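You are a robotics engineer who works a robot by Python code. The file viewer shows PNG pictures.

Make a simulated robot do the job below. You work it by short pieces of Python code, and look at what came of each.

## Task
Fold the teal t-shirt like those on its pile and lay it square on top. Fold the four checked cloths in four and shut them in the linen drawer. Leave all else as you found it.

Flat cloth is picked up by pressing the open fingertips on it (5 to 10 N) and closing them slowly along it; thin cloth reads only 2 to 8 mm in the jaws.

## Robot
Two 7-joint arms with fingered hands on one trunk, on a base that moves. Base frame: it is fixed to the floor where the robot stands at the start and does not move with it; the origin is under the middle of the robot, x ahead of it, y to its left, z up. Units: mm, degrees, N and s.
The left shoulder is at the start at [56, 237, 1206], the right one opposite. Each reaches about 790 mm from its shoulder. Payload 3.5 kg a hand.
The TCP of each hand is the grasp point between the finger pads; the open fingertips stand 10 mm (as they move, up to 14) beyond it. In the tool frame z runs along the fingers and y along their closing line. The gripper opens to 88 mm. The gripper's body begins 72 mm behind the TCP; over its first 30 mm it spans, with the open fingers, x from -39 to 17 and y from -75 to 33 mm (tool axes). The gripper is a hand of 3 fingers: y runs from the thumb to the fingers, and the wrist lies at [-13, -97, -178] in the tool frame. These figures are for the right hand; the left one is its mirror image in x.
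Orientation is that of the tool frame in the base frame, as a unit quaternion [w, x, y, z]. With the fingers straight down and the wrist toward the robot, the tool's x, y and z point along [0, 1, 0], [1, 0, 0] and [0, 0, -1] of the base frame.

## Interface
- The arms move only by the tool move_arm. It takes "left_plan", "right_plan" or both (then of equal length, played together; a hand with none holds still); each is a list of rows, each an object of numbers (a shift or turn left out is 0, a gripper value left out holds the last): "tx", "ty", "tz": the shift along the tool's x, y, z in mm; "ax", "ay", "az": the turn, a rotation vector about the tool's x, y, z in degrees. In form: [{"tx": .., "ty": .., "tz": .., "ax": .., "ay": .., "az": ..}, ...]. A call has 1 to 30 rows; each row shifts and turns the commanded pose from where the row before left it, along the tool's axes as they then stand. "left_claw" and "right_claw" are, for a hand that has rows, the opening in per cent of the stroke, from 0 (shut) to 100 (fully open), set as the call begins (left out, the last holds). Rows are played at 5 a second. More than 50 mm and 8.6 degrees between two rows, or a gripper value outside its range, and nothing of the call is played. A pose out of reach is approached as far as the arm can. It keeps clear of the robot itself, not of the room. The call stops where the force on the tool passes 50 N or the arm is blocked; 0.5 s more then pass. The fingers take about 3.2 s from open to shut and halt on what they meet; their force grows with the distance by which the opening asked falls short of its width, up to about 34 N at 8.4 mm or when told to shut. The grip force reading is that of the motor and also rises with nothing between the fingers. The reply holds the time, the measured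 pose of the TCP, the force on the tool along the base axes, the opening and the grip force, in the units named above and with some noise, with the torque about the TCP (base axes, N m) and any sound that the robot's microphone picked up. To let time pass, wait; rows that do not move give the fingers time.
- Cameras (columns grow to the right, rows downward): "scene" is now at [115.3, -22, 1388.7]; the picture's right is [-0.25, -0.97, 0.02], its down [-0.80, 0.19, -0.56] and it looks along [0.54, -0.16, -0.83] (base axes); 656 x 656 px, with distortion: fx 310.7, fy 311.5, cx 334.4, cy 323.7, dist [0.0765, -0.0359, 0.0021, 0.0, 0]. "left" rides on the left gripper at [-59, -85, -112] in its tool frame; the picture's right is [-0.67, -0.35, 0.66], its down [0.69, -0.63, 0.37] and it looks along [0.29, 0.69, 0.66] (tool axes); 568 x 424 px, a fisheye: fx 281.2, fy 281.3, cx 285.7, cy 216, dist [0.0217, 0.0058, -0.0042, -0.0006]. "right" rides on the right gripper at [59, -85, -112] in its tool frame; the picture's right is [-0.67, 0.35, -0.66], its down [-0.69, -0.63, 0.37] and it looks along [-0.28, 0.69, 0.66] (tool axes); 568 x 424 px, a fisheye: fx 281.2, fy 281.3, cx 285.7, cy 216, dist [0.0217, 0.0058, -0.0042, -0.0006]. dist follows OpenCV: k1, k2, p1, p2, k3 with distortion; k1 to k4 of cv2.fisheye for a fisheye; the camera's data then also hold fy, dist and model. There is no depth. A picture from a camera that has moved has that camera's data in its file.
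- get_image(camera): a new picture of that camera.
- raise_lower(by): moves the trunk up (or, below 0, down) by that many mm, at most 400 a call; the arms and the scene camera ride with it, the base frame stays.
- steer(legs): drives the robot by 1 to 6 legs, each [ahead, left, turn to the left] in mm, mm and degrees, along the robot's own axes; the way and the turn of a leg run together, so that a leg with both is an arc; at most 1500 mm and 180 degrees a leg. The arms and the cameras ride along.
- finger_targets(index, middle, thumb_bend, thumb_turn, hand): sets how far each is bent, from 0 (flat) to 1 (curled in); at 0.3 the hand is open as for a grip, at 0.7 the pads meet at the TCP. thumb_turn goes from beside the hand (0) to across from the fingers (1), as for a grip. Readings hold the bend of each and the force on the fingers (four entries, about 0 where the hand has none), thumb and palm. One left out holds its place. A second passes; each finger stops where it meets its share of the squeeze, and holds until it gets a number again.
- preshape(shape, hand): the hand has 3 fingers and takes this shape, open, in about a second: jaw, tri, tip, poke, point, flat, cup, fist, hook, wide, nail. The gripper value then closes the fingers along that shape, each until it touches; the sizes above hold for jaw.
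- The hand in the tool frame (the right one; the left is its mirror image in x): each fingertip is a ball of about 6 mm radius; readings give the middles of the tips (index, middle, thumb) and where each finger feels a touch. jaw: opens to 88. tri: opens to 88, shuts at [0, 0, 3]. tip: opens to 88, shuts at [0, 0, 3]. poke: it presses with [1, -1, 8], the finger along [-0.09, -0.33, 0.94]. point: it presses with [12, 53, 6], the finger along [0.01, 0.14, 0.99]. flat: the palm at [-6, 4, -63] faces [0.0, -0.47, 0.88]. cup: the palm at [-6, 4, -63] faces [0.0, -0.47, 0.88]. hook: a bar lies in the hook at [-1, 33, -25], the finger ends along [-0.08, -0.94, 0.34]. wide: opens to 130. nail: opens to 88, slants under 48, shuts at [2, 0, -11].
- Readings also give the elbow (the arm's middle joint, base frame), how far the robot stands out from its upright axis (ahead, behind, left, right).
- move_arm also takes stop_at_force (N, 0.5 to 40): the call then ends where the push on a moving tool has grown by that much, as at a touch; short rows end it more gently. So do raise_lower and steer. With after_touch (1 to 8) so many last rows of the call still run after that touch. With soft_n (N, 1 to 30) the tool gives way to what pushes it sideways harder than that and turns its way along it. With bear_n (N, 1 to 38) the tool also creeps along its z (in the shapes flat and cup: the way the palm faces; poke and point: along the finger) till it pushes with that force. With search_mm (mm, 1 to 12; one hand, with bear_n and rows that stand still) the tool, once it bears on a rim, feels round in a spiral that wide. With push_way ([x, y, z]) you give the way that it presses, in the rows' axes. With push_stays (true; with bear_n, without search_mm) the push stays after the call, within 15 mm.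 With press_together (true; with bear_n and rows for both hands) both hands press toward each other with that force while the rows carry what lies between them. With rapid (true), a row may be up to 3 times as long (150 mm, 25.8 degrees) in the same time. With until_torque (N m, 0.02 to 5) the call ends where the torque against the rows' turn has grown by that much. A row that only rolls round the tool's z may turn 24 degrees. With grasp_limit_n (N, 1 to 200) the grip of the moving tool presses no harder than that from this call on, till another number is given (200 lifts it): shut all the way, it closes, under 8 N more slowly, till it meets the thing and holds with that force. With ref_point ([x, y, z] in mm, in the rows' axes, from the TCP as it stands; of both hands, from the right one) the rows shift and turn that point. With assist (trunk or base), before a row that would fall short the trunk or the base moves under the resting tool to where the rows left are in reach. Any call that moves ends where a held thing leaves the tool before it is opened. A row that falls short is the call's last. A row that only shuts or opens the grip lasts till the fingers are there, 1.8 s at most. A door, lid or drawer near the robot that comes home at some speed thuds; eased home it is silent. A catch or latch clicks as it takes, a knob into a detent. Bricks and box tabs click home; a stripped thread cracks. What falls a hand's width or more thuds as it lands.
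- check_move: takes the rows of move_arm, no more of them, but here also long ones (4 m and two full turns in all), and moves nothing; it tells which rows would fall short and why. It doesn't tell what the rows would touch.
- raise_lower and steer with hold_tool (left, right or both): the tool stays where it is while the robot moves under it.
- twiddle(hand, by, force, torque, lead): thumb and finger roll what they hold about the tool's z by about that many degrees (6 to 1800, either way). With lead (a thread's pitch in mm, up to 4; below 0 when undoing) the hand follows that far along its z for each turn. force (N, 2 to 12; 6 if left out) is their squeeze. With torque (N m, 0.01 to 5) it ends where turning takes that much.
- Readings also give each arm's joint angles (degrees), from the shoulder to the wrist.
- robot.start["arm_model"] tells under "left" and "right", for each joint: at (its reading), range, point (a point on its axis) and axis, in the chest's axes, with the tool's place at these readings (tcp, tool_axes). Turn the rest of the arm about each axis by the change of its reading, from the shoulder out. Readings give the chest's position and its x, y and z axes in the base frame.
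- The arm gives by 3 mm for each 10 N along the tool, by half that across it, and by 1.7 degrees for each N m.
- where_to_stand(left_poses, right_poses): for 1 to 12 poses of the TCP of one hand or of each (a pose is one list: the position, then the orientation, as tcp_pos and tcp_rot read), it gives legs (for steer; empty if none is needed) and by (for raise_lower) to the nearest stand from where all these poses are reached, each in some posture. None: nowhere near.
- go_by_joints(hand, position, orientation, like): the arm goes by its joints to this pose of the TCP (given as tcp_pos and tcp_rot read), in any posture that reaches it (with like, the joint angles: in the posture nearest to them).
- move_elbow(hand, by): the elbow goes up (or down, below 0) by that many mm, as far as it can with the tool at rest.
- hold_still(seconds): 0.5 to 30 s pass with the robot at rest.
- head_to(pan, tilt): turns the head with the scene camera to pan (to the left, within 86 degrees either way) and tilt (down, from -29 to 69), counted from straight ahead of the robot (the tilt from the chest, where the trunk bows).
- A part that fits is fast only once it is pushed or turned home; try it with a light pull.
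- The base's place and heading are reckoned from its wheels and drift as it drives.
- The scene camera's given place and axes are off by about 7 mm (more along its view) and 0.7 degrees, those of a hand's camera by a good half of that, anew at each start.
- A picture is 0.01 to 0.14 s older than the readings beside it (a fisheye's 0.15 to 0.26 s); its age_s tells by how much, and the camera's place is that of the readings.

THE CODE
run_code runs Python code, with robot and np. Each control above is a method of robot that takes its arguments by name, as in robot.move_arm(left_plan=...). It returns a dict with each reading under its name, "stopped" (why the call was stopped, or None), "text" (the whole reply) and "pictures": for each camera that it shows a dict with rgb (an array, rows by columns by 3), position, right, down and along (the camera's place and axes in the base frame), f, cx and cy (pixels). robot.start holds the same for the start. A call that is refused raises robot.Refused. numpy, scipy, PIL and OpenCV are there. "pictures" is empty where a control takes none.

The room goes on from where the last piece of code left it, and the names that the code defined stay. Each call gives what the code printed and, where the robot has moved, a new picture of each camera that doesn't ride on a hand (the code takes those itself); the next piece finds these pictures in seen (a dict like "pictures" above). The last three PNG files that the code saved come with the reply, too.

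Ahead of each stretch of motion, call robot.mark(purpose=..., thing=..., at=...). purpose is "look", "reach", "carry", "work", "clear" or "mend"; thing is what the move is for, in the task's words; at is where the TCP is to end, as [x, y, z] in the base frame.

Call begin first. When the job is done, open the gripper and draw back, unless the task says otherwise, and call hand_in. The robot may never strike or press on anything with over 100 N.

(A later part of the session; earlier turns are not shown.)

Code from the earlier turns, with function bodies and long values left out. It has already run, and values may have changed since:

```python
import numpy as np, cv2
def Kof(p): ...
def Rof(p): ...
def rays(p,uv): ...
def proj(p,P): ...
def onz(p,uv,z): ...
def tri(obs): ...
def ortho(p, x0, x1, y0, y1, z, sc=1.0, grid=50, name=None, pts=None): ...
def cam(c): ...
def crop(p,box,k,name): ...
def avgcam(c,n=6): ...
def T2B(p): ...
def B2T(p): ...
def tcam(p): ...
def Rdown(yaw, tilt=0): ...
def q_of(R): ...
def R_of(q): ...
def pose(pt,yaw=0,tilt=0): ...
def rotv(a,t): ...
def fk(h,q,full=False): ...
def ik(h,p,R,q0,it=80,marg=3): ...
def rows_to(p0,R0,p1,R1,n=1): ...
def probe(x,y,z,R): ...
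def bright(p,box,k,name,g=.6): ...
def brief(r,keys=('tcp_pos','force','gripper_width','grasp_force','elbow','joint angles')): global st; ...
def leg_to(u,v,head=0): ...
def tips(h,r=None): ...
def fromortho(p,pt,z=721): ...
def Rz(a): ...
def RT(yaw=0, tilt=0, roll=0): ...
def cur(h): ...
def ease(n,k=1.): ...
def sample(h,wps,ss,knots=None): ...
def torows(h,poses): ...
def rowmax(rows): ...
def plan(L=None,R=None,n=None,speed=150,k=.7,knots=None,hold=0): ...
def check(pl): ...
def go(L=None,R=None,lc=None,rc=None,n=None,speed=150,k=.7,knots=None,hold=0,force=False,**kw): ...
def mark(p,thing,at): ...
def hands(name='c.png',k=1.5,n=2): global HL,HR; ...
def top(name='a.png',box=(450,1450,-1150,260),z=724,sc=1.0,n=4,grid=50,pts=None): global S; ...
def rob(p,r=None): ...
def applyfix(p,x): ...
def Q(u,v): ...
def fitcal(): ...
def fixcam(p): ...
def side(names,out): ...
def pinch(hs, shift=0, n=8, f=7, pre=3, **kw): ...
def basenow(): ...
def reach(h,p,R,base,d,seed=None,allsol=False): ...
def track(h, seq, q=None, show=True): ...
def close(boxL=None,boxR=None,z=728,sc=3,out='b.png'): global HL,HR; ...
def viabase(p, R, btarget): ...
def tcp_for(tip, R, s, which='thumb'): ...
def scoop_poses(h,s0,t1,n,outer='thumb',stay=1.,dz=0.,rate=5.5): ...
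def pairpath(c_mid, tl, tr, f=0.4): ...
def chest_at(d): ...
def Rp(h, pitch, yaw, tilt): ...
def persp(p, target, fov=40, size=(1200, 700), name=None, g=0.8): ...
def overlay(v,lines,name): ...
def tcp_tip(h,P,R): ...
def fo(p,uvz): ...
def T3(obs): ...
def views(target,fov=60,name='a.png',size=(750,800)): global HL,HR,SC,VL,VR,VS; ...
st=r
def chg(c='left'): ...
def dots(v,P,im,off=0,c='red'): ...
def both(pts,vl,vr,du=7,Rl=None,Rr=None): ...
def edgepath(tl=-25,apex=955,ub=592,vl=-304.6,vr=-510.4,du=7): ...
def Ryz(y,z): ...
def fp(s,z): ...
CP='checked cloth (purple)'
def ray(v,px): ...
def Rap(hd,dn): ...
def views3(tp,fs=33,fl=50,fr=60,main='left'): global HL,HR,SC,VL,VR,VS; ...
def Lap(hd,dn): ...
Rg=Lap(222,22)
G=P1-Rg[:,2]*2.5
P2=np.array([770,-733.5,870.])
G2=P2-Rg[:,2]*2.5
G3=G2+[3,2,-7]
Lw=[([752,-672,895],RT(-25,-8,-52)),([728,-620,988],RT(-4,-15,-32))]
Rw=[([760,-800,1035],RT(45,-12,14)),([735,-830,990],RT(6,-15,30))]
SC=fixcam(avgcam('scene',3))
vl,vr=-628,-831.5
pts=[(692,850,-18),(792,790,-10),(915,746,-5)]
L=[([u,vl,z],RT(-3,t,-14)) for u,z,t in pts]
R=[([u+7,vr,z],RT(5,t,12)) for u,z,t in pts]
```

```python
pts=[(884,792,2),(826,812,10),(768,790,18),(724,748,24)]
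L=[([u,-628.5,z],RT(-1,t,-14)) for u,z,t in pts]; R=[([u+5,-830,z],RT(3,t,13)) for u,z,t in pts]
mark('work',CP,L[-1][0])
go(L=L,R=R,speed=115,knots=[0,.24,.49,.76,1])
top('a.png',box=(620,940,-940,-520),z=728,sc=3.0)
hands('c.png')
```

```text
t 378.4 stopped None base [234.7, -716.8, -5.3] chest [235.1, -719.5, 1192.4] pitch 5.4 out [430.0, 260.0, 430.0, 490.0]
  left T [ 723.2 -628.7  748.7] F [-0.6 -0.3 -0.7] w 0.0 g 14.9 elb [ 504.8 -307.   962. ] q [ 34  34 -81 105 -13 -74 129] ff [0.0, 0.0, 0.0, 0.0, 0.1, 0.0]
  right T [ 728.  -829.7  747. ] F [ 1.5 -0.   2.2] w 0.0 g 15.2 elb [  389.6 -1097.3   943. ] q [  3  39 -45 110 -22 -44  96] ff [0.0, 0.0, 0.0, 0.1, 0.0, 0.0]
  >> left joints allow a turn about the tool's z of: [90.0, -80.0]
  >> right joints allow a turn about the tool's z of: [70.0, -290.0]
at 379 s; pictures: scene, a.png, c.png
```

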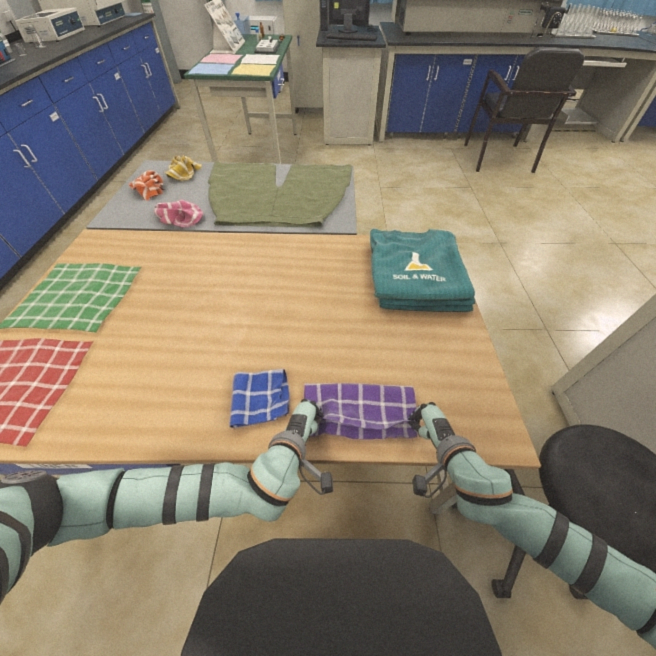

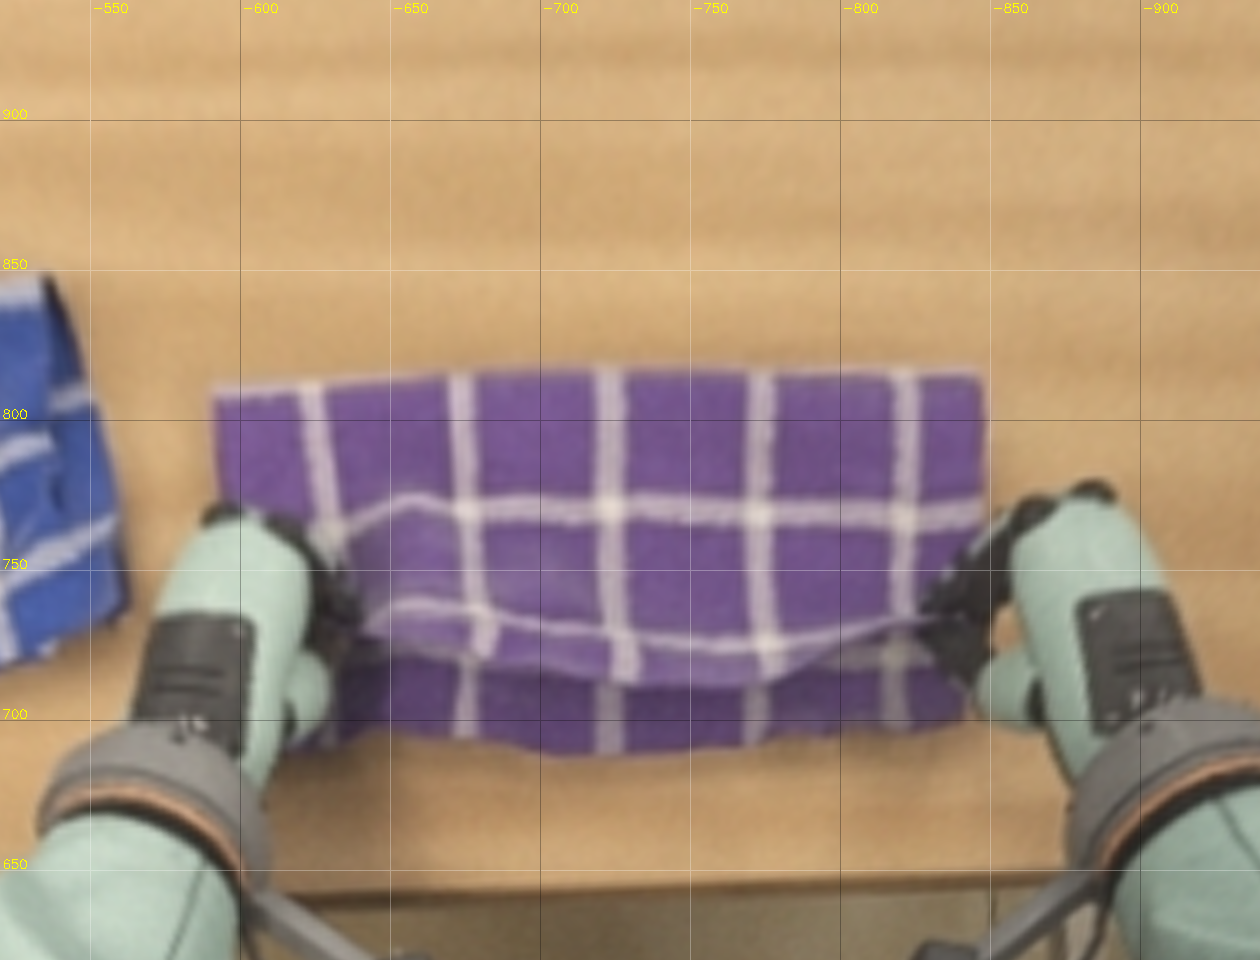

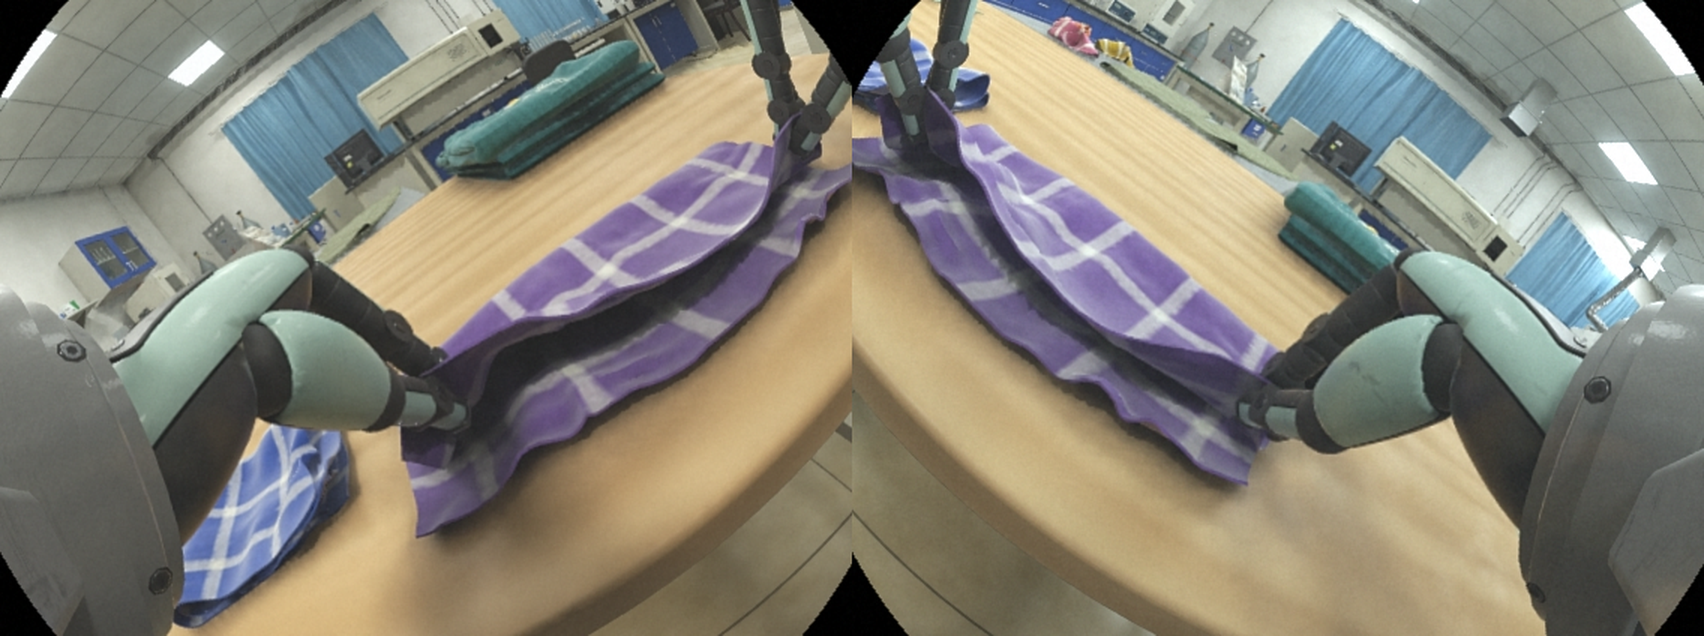

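```python
pts=[(721,747.5,20),(709,745,12),(687,746,5),(677,764,2)]
L=[([u,-628.5-d,z],RT(-1,t,-14)) for (u,z,t),d in zip(pts,(0,1,3,3))]; R=[([u+5,-830-d,z],RT(3,t,13)) for (u,z,t),d in zip(pts,(0,0,2,8))]
mark('clear',CP,L[-1][0])
go(L=L,R=R,lc=35,rc=35,n=12,k=.3,knots=[0,.35,.55,.78,1])
top('a.png',box=(620,940,-940,-520),z=728,sc=3.0)
hands('c.png')
```

```text
t 381.5 stopped None base [234.7, -716.8, -5.3] chest [235.5, -719.8, 1192.7] pitch 5.4 out [410.0, 260.0, 440.0, 520.0]
  left T [ 677.9 -631.8  763.9] F [-0.4 -1.3 -1.6] w 31.2 g 0.1 elb [ 523.7 -296.5  983. ] q [ 38  38 -77 116  22 -82 120] ff [0.0, 0.1, 0.0, 0.0, 0.0, 0.0]
  right T [ 681.9 -837.1  764.3] F [ 1.3 -0.1  0.2] w 32.2 g 0.1 elb [  423.1 -1131.4   977. ] q [  9  49 -48 123  20 -66  90] ff [0.0, 0.0, 0.1, 0.0, 0.1, 0.0]
  >> left joints allow a turn about the tool's z of: [280.0, -70.0]
  >> right joints allow a turn about the tool's z of: [80.0, -310.0]
at 381 s; pictures: scene, a.png, c.png
```

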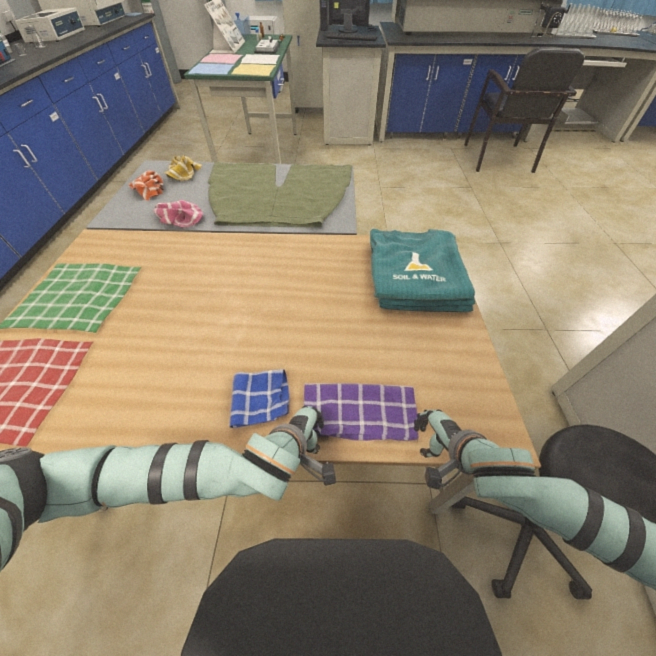

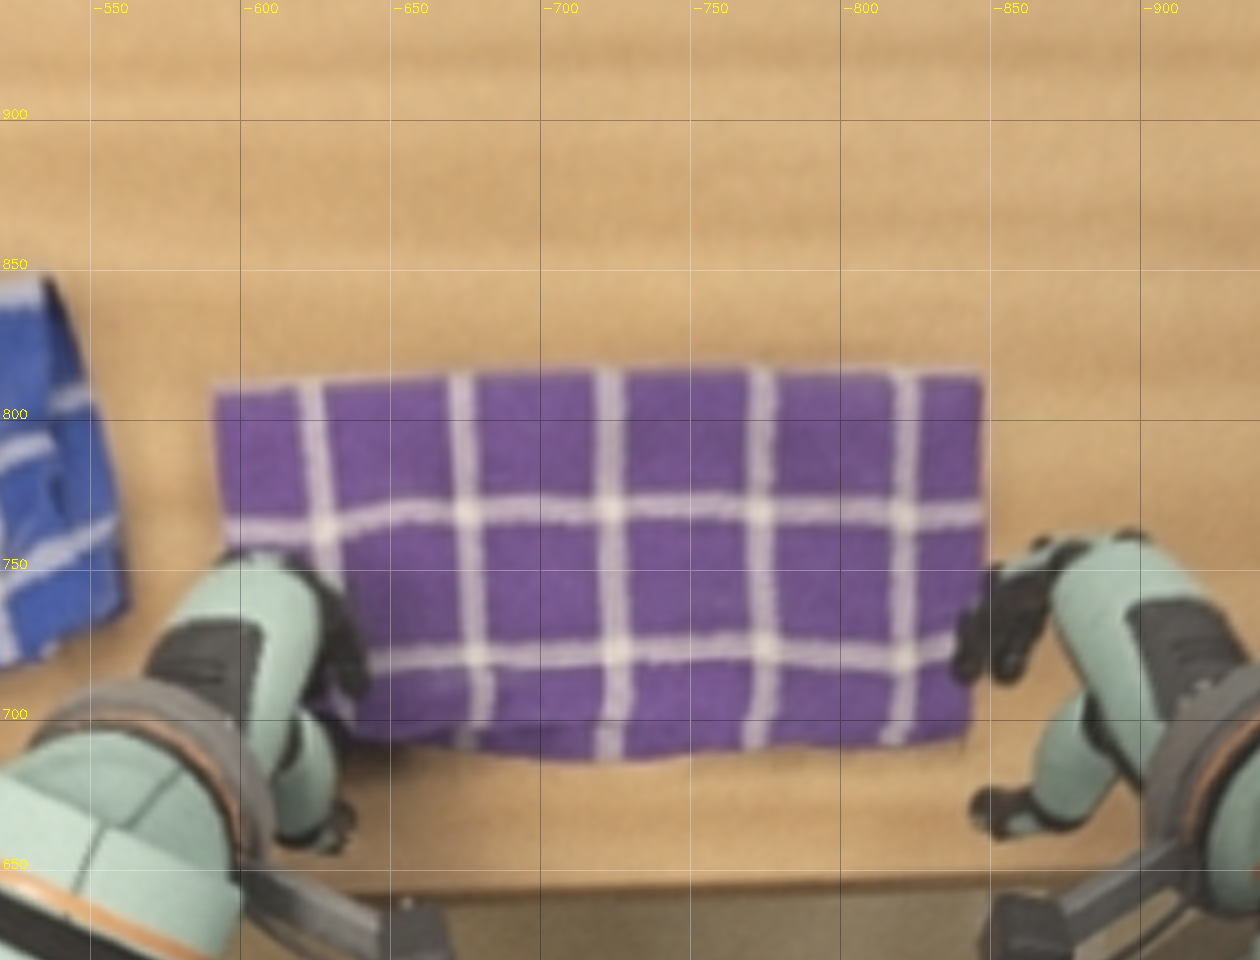

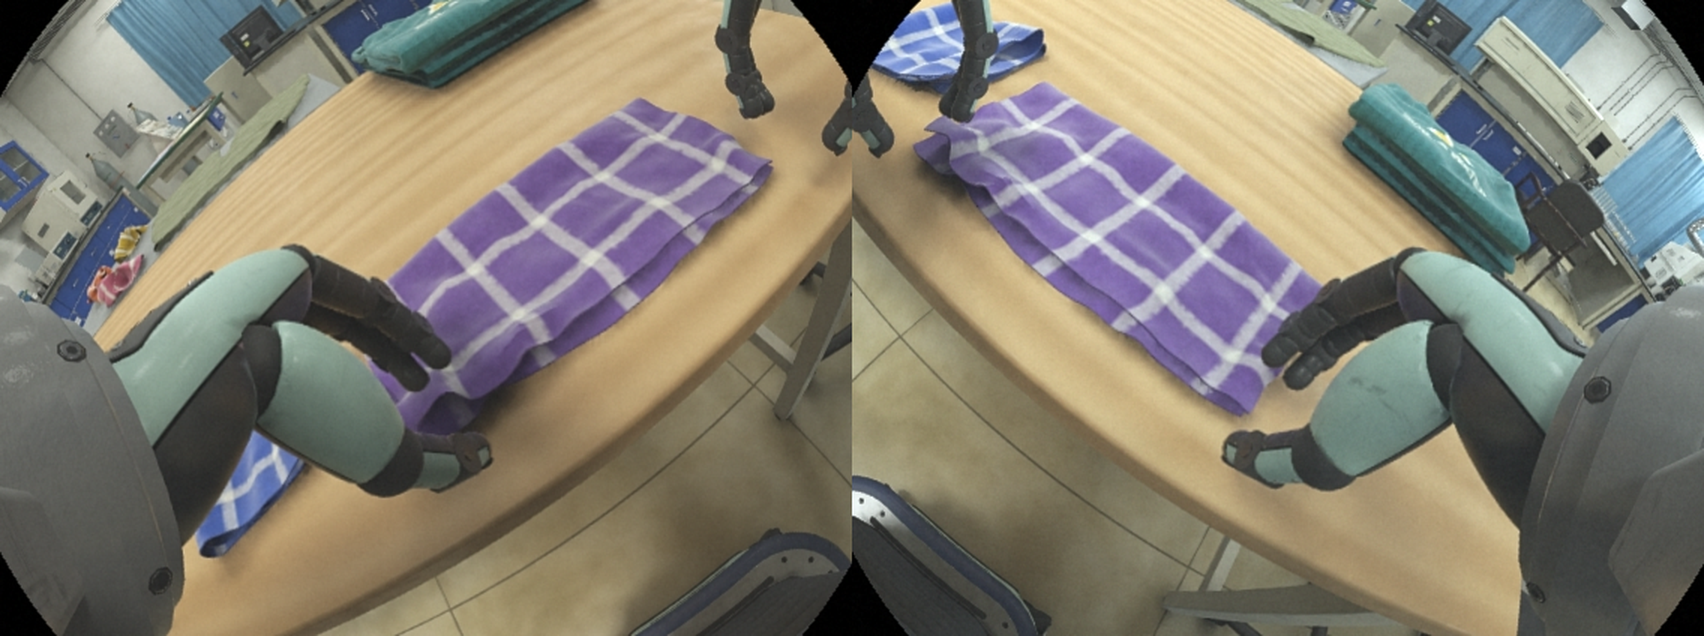

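```python
yw=90.5; e=np.array([np.cos(np.radians(yw)),np.sin(np.radians(yw)),0]); Rr=RT(yw,3,-5)
G=np.array([754,-833,737.])
b=basenow(); d=1199-st['chest position'][2]
q=track('right',[None,([705,-850,795],RT(40,3,5),b,d),(G+[0,0,30],Rr,b,d),(G,Rr,b,d),([753,-720,820],RT(yw,-17,-5),b,d),([752,-617,750],RT(yw,-36,-5),b,d)])
Rw=[([705,-850,795],RT(42,3,5)),(G+[-2,-2,35],RT(yw-3,3,-5)),(G,Rr)]
Lw=[([675,-620,810],RT(-3,0,-14)),([685,-520,850],RT(-5,-4,-14)),([700,-450,850],RT(-5,-5,-12))]
mark('reach',CP,G)
go(L=Lw,R=Rw,rc=40,lc=40,n=15)
print(B2T(tips('right')))
close(boxR=(670,840,-900,-730),z=727,sc=4)
top('a.png',box=(620,940,-940,-380),z=728,sc=2.5)
hands('c.png')
```

```text
right [ 705 -850  795] err 0.0 q [ 34  66 -65 119  42 -39  50] elb [  506.4 -1166.9  1077.6]
right [ 754. -833.  767.] err 0.2 q [  93   42 -144   91   50   28    7] elb [  674.  -1010.8  1207. ]
right [ 754. -833.  737.] err 0.0 q [  88   39 -143   85   50   29    6] elb [  674.3 -1005.8  1178.4]
right [ 753 -720  820] err 0.3 q [ 113   18 -144   95   14    6   82] elb [ 678.4 -861.7 1277.9]
right [ 752 -617  750] err 0.3 q [ 101  -12 -144   54  -47   39  138] elb [ 634.6 -743.5 1166. ]
t 386.4 stopped None base [234.7, -716.8, -5.3] chest [236.8, -719.1, 1191.6] pitch 5.5 out [470.0, 260.0, 580.0, 510.0]
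  left T [ 700.7 -450.4  849.5] F [-2.3 -1.  -0.7] w 34.6 g 0.1 elb [ 480.6 -168.9 1140. ] q [ 44  77 -69 129  47 -55  94] ff [0.1, 0.0, 0.0, 0.0, 0.0, 0.1]
  right T [ 754.5 -833.6  737.1] F [ 2.1 -1.6  0.9] w 34.8 g 0.0 elb [  591.8 -1110.4  1080. ] q [ 54  55 -84  88 121 -32 -65] ff [0.0, 0.1, 0.0, 0.1, 0.0, 0.1]
  >> left joints allow a turn about the tool's z of: [30.0, -60.0]
  >> right joints allow a turn about the tool's z of: [10.0, -260.0]
[[ 749.5 -810.9  735.5]
 [ 764.  -809.9  735.3]
 [ 755.8 -857.4  734.1]]
at 386 s; pictures: scene, b.png, a.png, c.png
```

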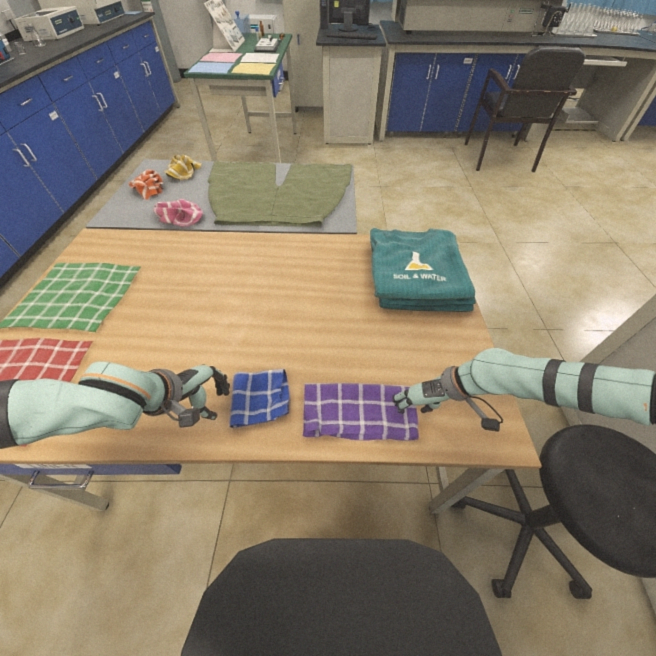

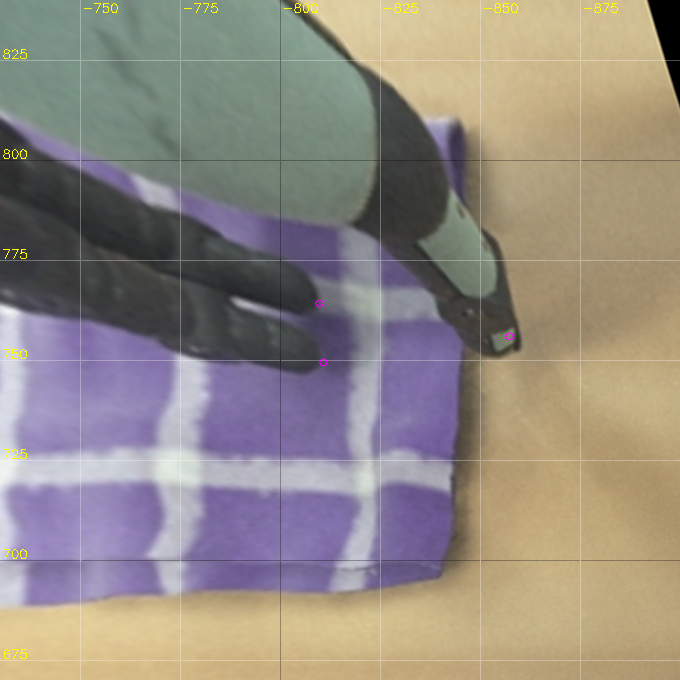

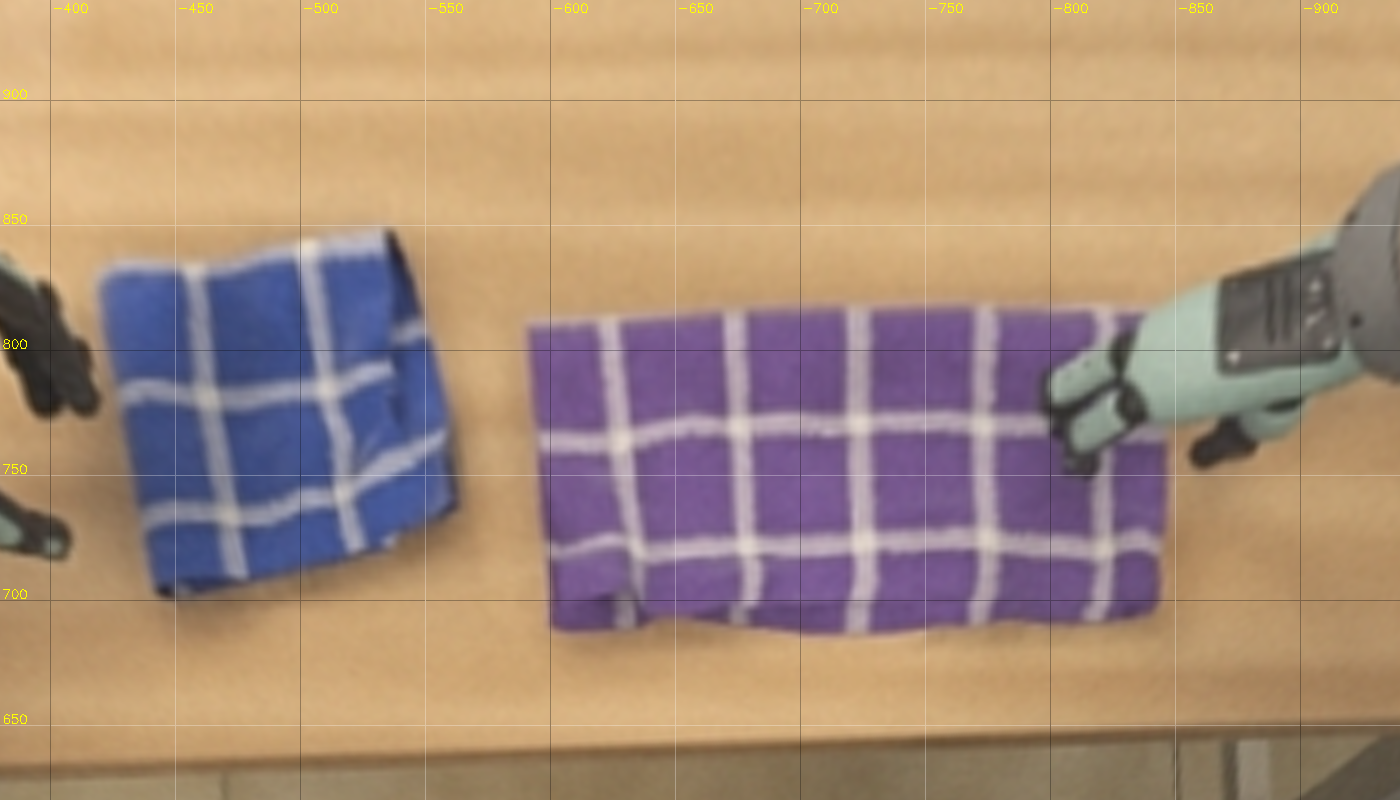

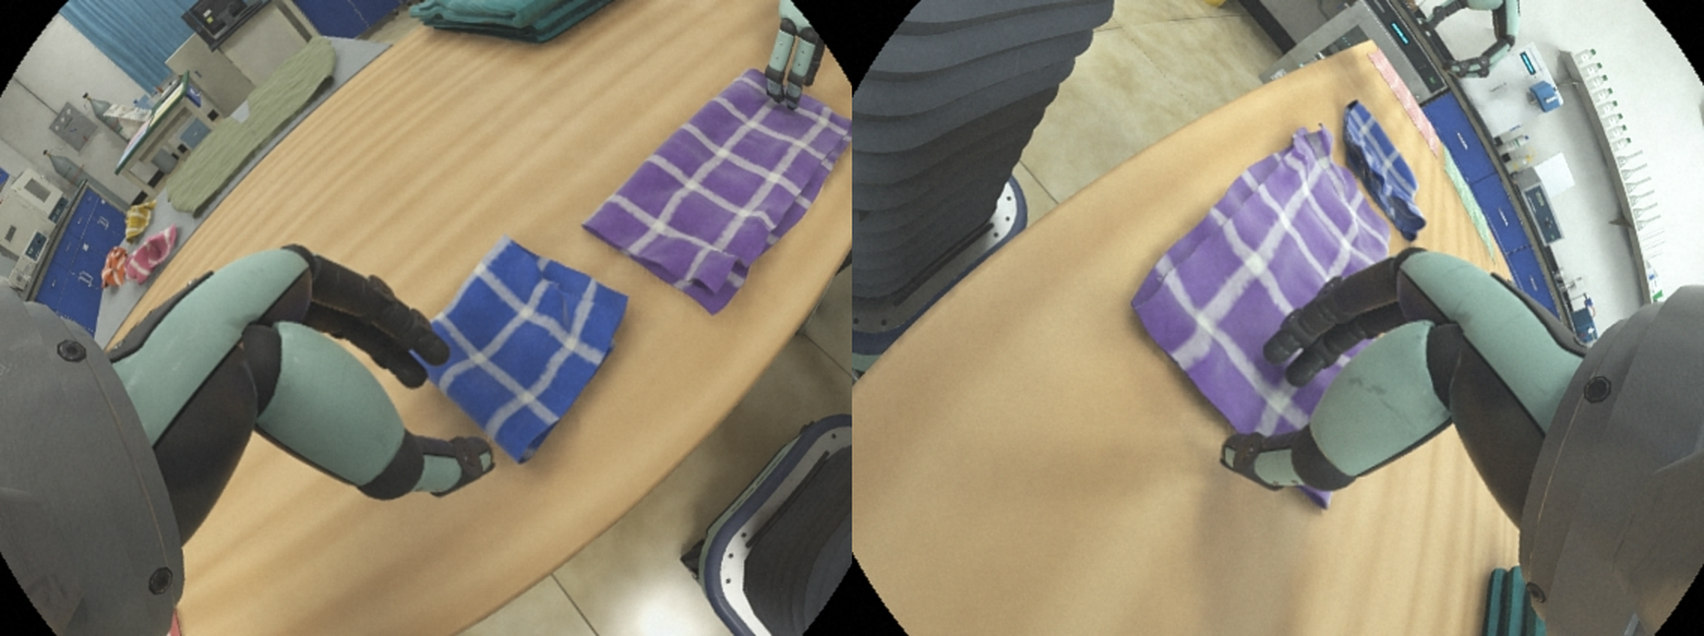

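```python
mark('work',CP,G)
pinch(['right'],shift=16,n=8,f=8,pre=5,grasp_limit_n=11)
p0=cur('right')[0]
go(R=[(p0+e*3+[0,0,18],RT(yw,1,-5)),(p0+e*22+[0,0,52],RT(yw,-4,-5))],speed=90)
HL=avgcam('left',3); HR=avgcam('right',3)
tp=cur('right')[0]+[0,0,-15]
VR=persp(HR,tp,70,(800,700),'r.png',1); VL=persp(HL,tp,22,(800,700),'l.png',1); side(['l.png','r.png'],'b.png')
```

```text
t 387.8 stopped None base [234.6, -716.8, -5.3] chest [235.7, -718.7, 1191.8] pitch 5.4 out [470.0, 260.0, 580.0, 500.0]
  left T [ 700.3 -450.2  849.4] F [-1.8 -1.  -0.1] w 34.6 g 0.0 elb [ 480.6 -168.9 1140. ] q [ 44  77 -69 128  47 -55  94] ff [0.1, 0.0, 0.0, 0.1, 0.0, 0.1]
  right T [ 755.5 -832.2  730.7] F [ 1.  -2.4 10.3] w 35.3 g 0.1 elb [  592.3 -1106.3  1075. ] q [ 53  53 -84  87 121 -32 -66] ff [0.1, 0.0, 0.1, 0.0, 10.3, 0.1]
  >> left_mean force: [-2.14, -0.77, -0.53]
  >> right_mean force: [1.8, -2.22, 3.61]
  >> right_touch: [-, -, [3.1, -27.5, 8.9]]
  >> right joints allow a turn about the tool's z of: [10.0, -260.0]
t 390.1 stopped None base [234.7, -716.8, -5.3] chest [236.2, -718.7, 1191.7] pitch 5.5 out [480.0, 260.0, 580.0, 500.0]
  left T [ 700.1 -450.1  850.1] F [-0.5 -0.6 -1.4] w 34.6 g 0.2 elb [ 480.6 -168.9 1140. ] q [ 44  77 -69 129  47 -55  94] ff [0.1, 0.0, 0.0, 0.0, 0.1, 0.0]
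  right T [ 756.1 -816.6  731.9] F [ 2.6 -2.   7.1] w 0.0 g 11.6 elb [  598.4 -1098.5  1074. ] q [ 54  52 -85  87 118 -31 -63] ff [0.1, 0.0, 0.0, 0.1, 0.0, 0.0]
  >> right joints allow a turn about the tool's z of: [10.0, -260.0]
t 391.4 stopped None base [234.6, -716.8, -5.3] chest [237.1, -718.8, 1191.6] pitch 5.5 out [480.0, 260.0, 580.0, 480.0]
  left T [ 700.5 -450.2  850. ] F [-1.2 -1.  -0.9] w 34.6 g 0.1 elb [ 479.6 -169.  1141. ] q [ 44  77 -69 129  47 -55  94] ff [0.1, 0.1, 0.0, 0.1, 0.0, 0.0]
  right T [ 755.8 -795.4  781.1] F [ 1.7 -1.1 -0.5] w 0.0 g 10.8 elb [  633.8 -1084.   1133. ] q [ 70  53 -97  97 102 -30 -35] ff [0.1, 0.1, 0.0, 0.1, 0.0, 0.0]
  >> right joints allow a turn about the tool's z of: [0.0, -230.0]
at 391 s; pictures: scene, b.png
```

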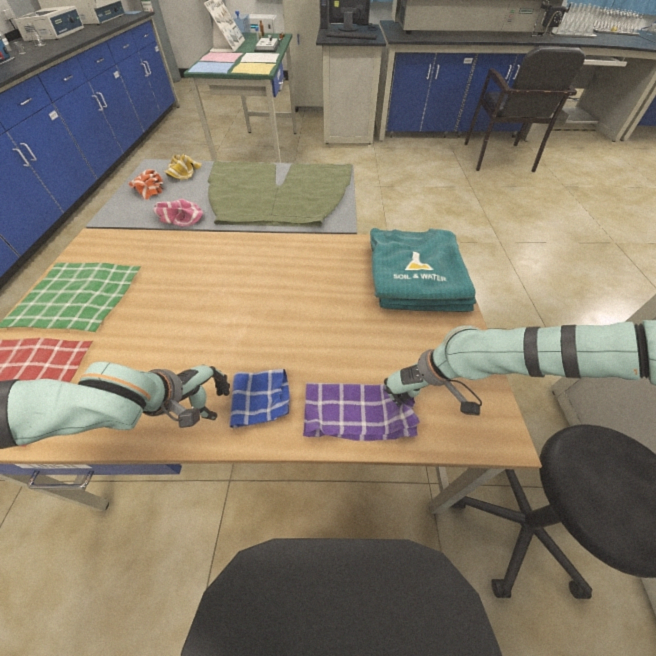

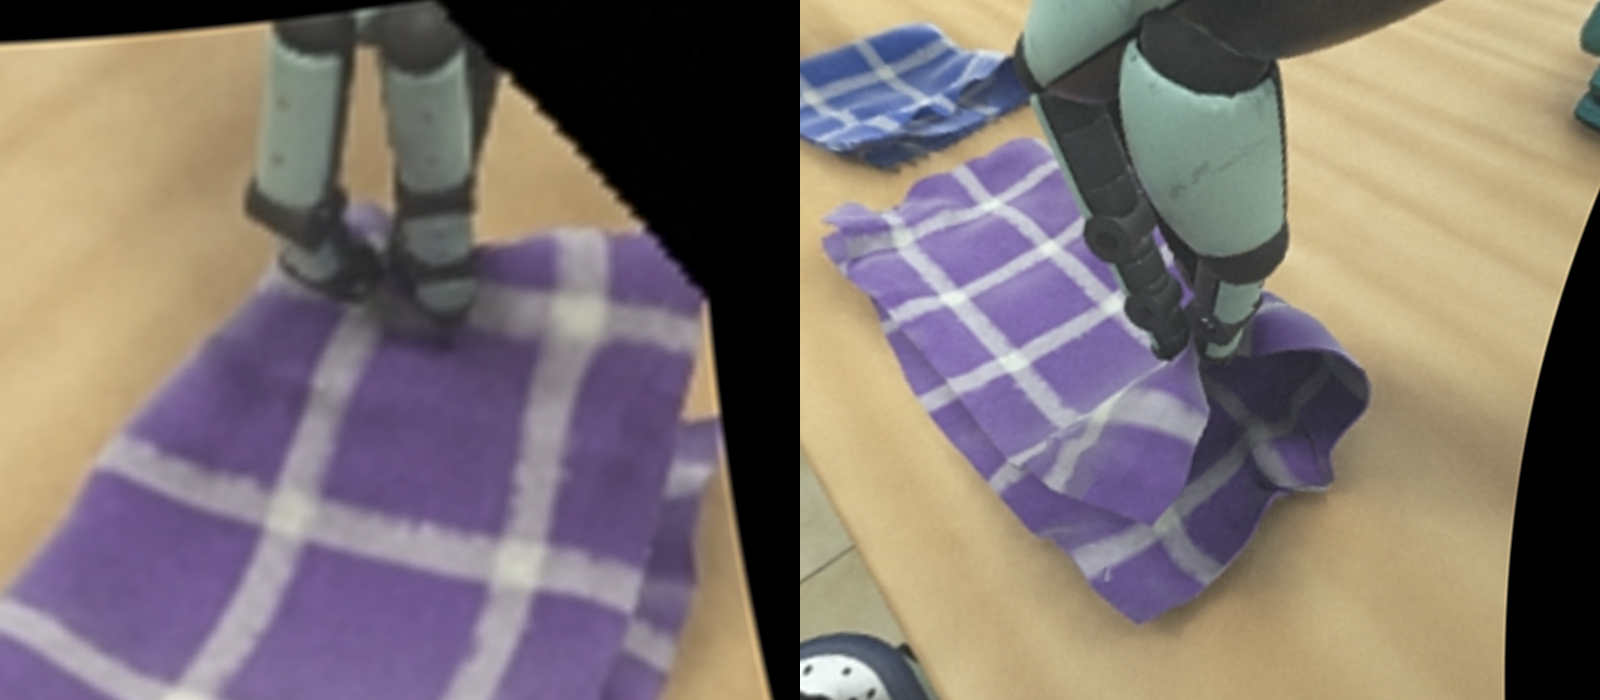

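```python
mark('mend',CP,[755,-836,748])
go(R=[([756,-815,752],RT(yw,1,-5)),([755.5,-824,741],RT(yw,3,-5))],speed=80)
go(R=[([755.5,-827,741],RT(yw,3,-5)),([755,-838,747],RT(yw,2,-5))],rc=42,n=7,k=.3)
print(B2T(tips('right')))
close(boxR=(670,840,-900,-730),z=727,sc=4)
HL=avgcam('left',3); tp=cur('right')[0]+[0,0,-15]
VR=persp(HR,tp,70,(800,700),'r.png',1); VL=persp(HL,tp,22,(800,700),'l.png',1); side(['l.png','r.png'],'c.png')
```

```text
t 392.7 stopped None base [234.7, -716.8, -5.3] chest [236.8, -719.1, 1191.7] pitch 5.5 out [480.0, 260.0, 580.0, 500.0]
  left T [ 700.4 -450.3  850.1] F [-1.5 -0.5 -0.3] w 34.6 g 0.1 elb [ 479.6 -169.  1141. ] q [ 44  77 -69 129  47 -55  94] ff [0.1, 0.0, 0.0, 0.0, 0.1, 0.0]
  right T [ 755.5 -823.6  740.3] F [ 1.5 -0.8  1.9] w 0.0 g 10.8 elb [  594.4 -1107.   1079. ] q [ 54  54 -84  89 119 -32 -64] ff [0.0, 0.1, 0.0, 0.0, 0.0, 0.1]
  >> right joints allow a turn about the tool's z of: [10.0, -260.0]
t 394.4 stopped None base [234.7, -716.8, -5.3] chest [237.1, -719.1, 1191.2] pitch 5.5 out [480.0, 260.0, 580.0, 510.0]
  left T [ 700.5 -450.4  850.1] F [-0.6  0.9 -1.2] w 34.6 g 0.0 elb [ 479.6 -169.  1140. ] q [ 44  77 -69 129  47 -55  94] ff [0.0, 0.1, 0.1, 0.0, 0.0, 0.0]
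  right T [ 754.6 -837.8  747.1] F [1.9 0.1 0.6] w 37.7 g 0.0 elb [  594.3 -1114.1  1091. ] q [ 55  56 -85  90 120 -32 -63] ff [0.1, 0.0, 0.1, 0.0, 0.0, 0.1]
  >> right joints allow a turn about the tool's z of: [10.0, -260.0]
[[ 749.8 -813.4  744.7]
 [ 763.5 -812.2  745.9]
 [ 754.2 -862.1  743. ]]
at 394 s; pictures: scene, b.png, c.png
```

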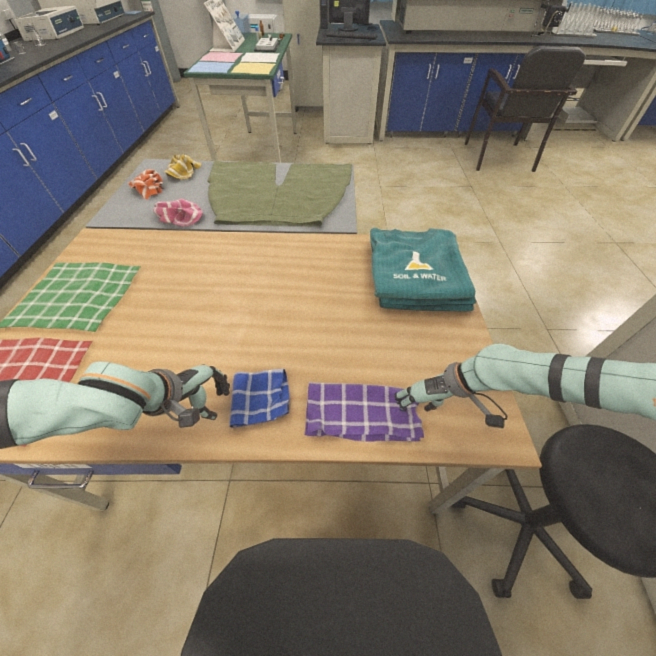

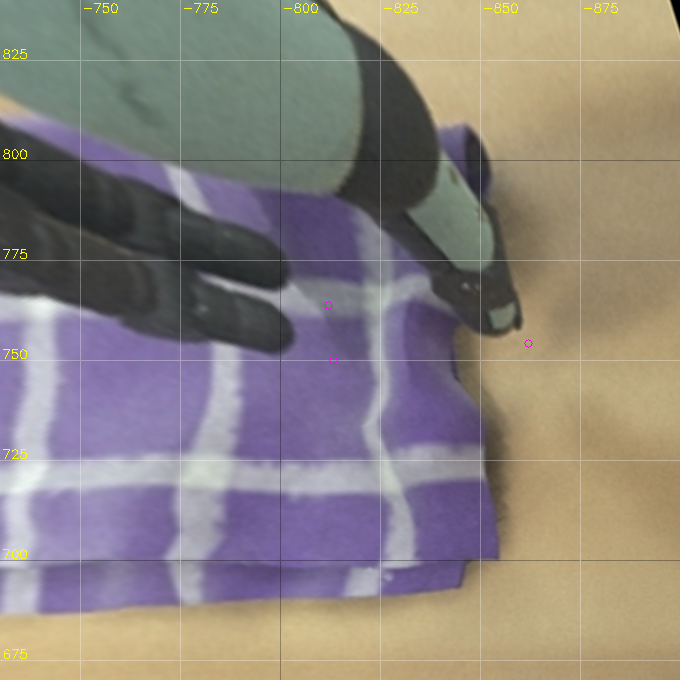

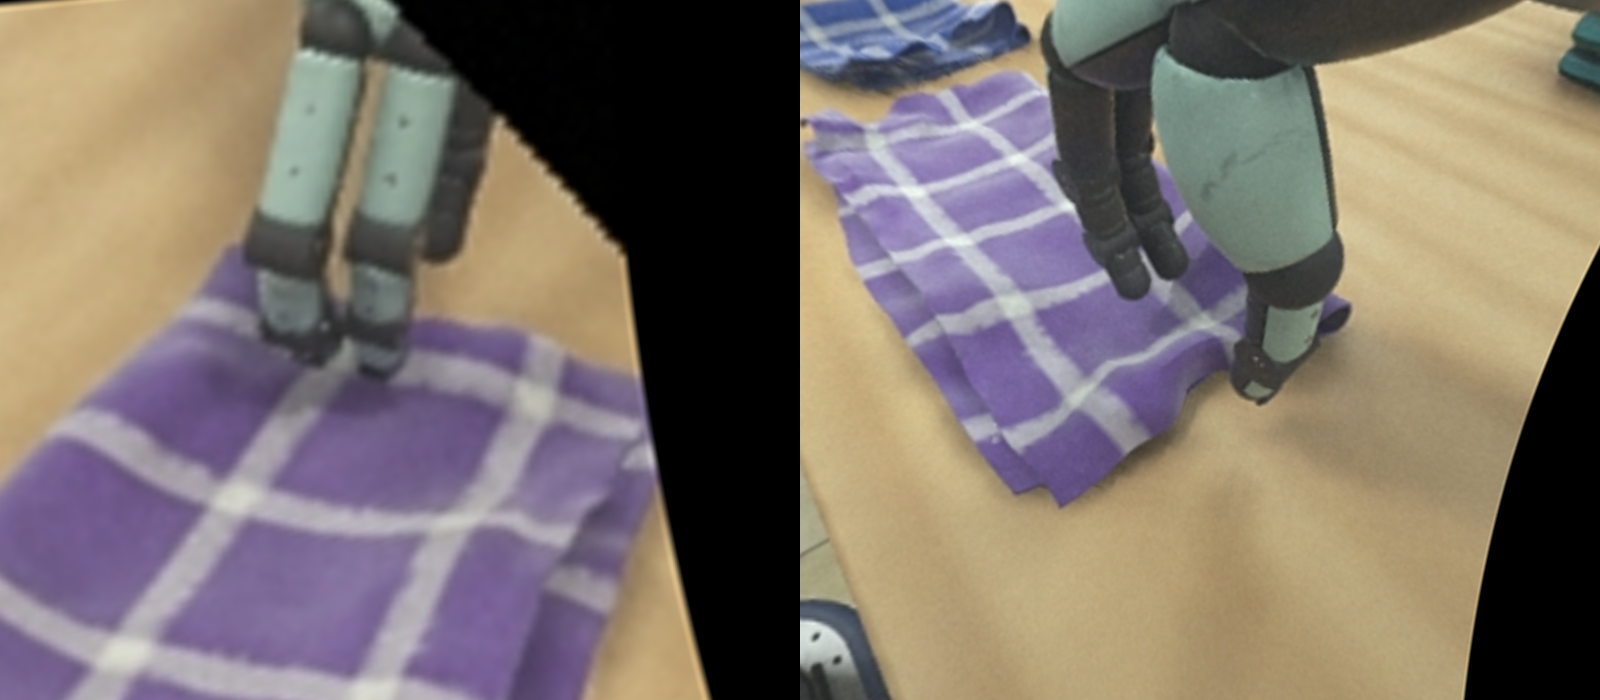

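```python
mark('mend',CP,[755,-833,731])
go(R=[([755,-833,734.5],RT(yw,-.5,-1))],n=3)
print(B2T(tips('right')))
pinch(['right'],shift=-17,n=8,f=9,pre=4,grasp_limit_n=14)
print(B2T(tips('right')))
p0=cur('right')[0]
go(R=[(p0+e*3+[0,0,18],RT(yw,-1,-3)),(p0+e*22+[0,0,52],RT(yw,-5,-5))],speed=90)
HL=avgcam('left',3); HR=avgcam('right',3)
tp=cur('right')[0]+[0,0,-15]
VR=persp(HR,tp,70,(800,700),'r.png',1); VL=persp(HL,tp,22,(800,700),'l.png',1); side(['l.png','r.png'],'b.png')
top('a.png',box=(620,940,-940,-520),z=728,sc=2.5)
```

```text
t 395.3 stopped None base [234.7, -716.8, -5.3] chest [237.2, -719.0, 1191.3] pitch 5.5 out [490.0, 260.0, 580.0, 500.0]
  left T [ 700.5 -450.4  850. ] F [-0.5  0.9 -1.3] w 34.6 g 0.1 elb [ 479.6 -169.  1140. ] q [ 44  77 -69 129  47 -55  94] ff [0.1, 0.0, 0.0, 0.0, 0.1, 0.1]
  right T [ 754.8 -832.7  734.3] F [ 1.5 -1.  -0.1] w 37.7 g 0.0 elb [  604.4 -1098.7  1085. ] q [ 57  53 -87  86 121 -36 -60] ff [0.1, 0.0, 0.0, 0.0, 0.0, 0.0]
  >> right joints allow a turn about the tool's z of: [10.0, -210.0]
[[ 749.6 -808.5  731.1]
 [ 763.4 -807.1  731.5]
 [ 754.4 -857.2  731.3]]
t 396.5 stopped None base [234.6, -716.8, -5.3] chest [235.8, -718.6, 1191.4] pitch 5.5 out [490.0, 260.0, 580.0, 490.0]
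  left T [ 700.  -450.1  849.9] F [-0.9  1.3 -1. ] w 34.6 g 0.0 elb [ 480.6 -168.9 1140. ] q [ 44  77 -69 129  48 -55  94] ff [0.0, 0.0, 0.0, 0.0, 0.1, 0.0]
  right T [ 754.8 -832.2  730.6] F [ 0.4 -1.2 10. ] w 36.7 g 0.1 elb [  603.2 -1096.9  1080. ] q [ 56  52 -86  85 122 -36 -61] ff [0.0, 0.0, 0.1, 0.1, 0.1, 0.0]
  >> left_mean force: [-0.49, 1.21, -1.12]
  >> right_mean force: [1.09, -1.01, 5.93]
  >> right joints allow a turn about the tool's z of: [10.0, -210.0]
t 398.8 stopped None base [234.6, -716.8, -5.3] chest [235.7, -718.3, 1191.3] pitch 5.5 out [490.0, 260.0, 580.0, 500.0]
  left T [ 700.  -449.9  850. ] F [-0.8  1.1  0.2] w 34.6 g 0.1 elb [ 480.6 -168.9 1140. ] q [ 44  77 -69 129  48 -55  94] ff [0.0, 0.1, 0.0, 0.0, 0.0, 0.0]
  right T [ 755.8 -848.7  731.5] F [0.7 1.1 9.5] w 0.0 g 14.0 elb [  596.2 -1105.8  1081. ] q [ 55  54 -84  84 124 -38 -64] ff [0.1, 0.0, 0.0, 0.0, 0.0, 0.0]
  >> right joints allow a turn about the tool's z of: [20.0, -210.0]
[[ 750.5 -840.4  727.9]
 [ 764.6 -843.4  727.2]
 [ 757.3 -856.   728.4]]
t 400.1 stopped None base [234.7, -716.8, -5.3] chest [237.3, -718.7, 1191.3] pitch 5.5 out [480.0, 260.0, 580.0, 500.0]
  left T [ 700.6 -450.2  850. ] F [-1.8 -0.4 -0.7] w 34.6 g 0.0 elb [ 479.6 -169.  1140.1] q [ 44  77 -69 129  47 -55  94] ff [0.1, 0.0, 0.0, 0.0, 0.1, 0.2]
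  right T [ 755.2 -827.7  779.5] F [ 2.6 -1.2 -0.4] w 0.0 g 12.8 elb [  619.2 -1103.9  1133. ] q [ 67  57 -94  98 104 -32 -38] ff [0.0, 0.0, 0.0, 0.1, 0.0, 0.1]
  >> right joints allow a turn about the tool's z of: [0.0, -250.0]
at 400 s; pictures: scene, b.png, a.png
```

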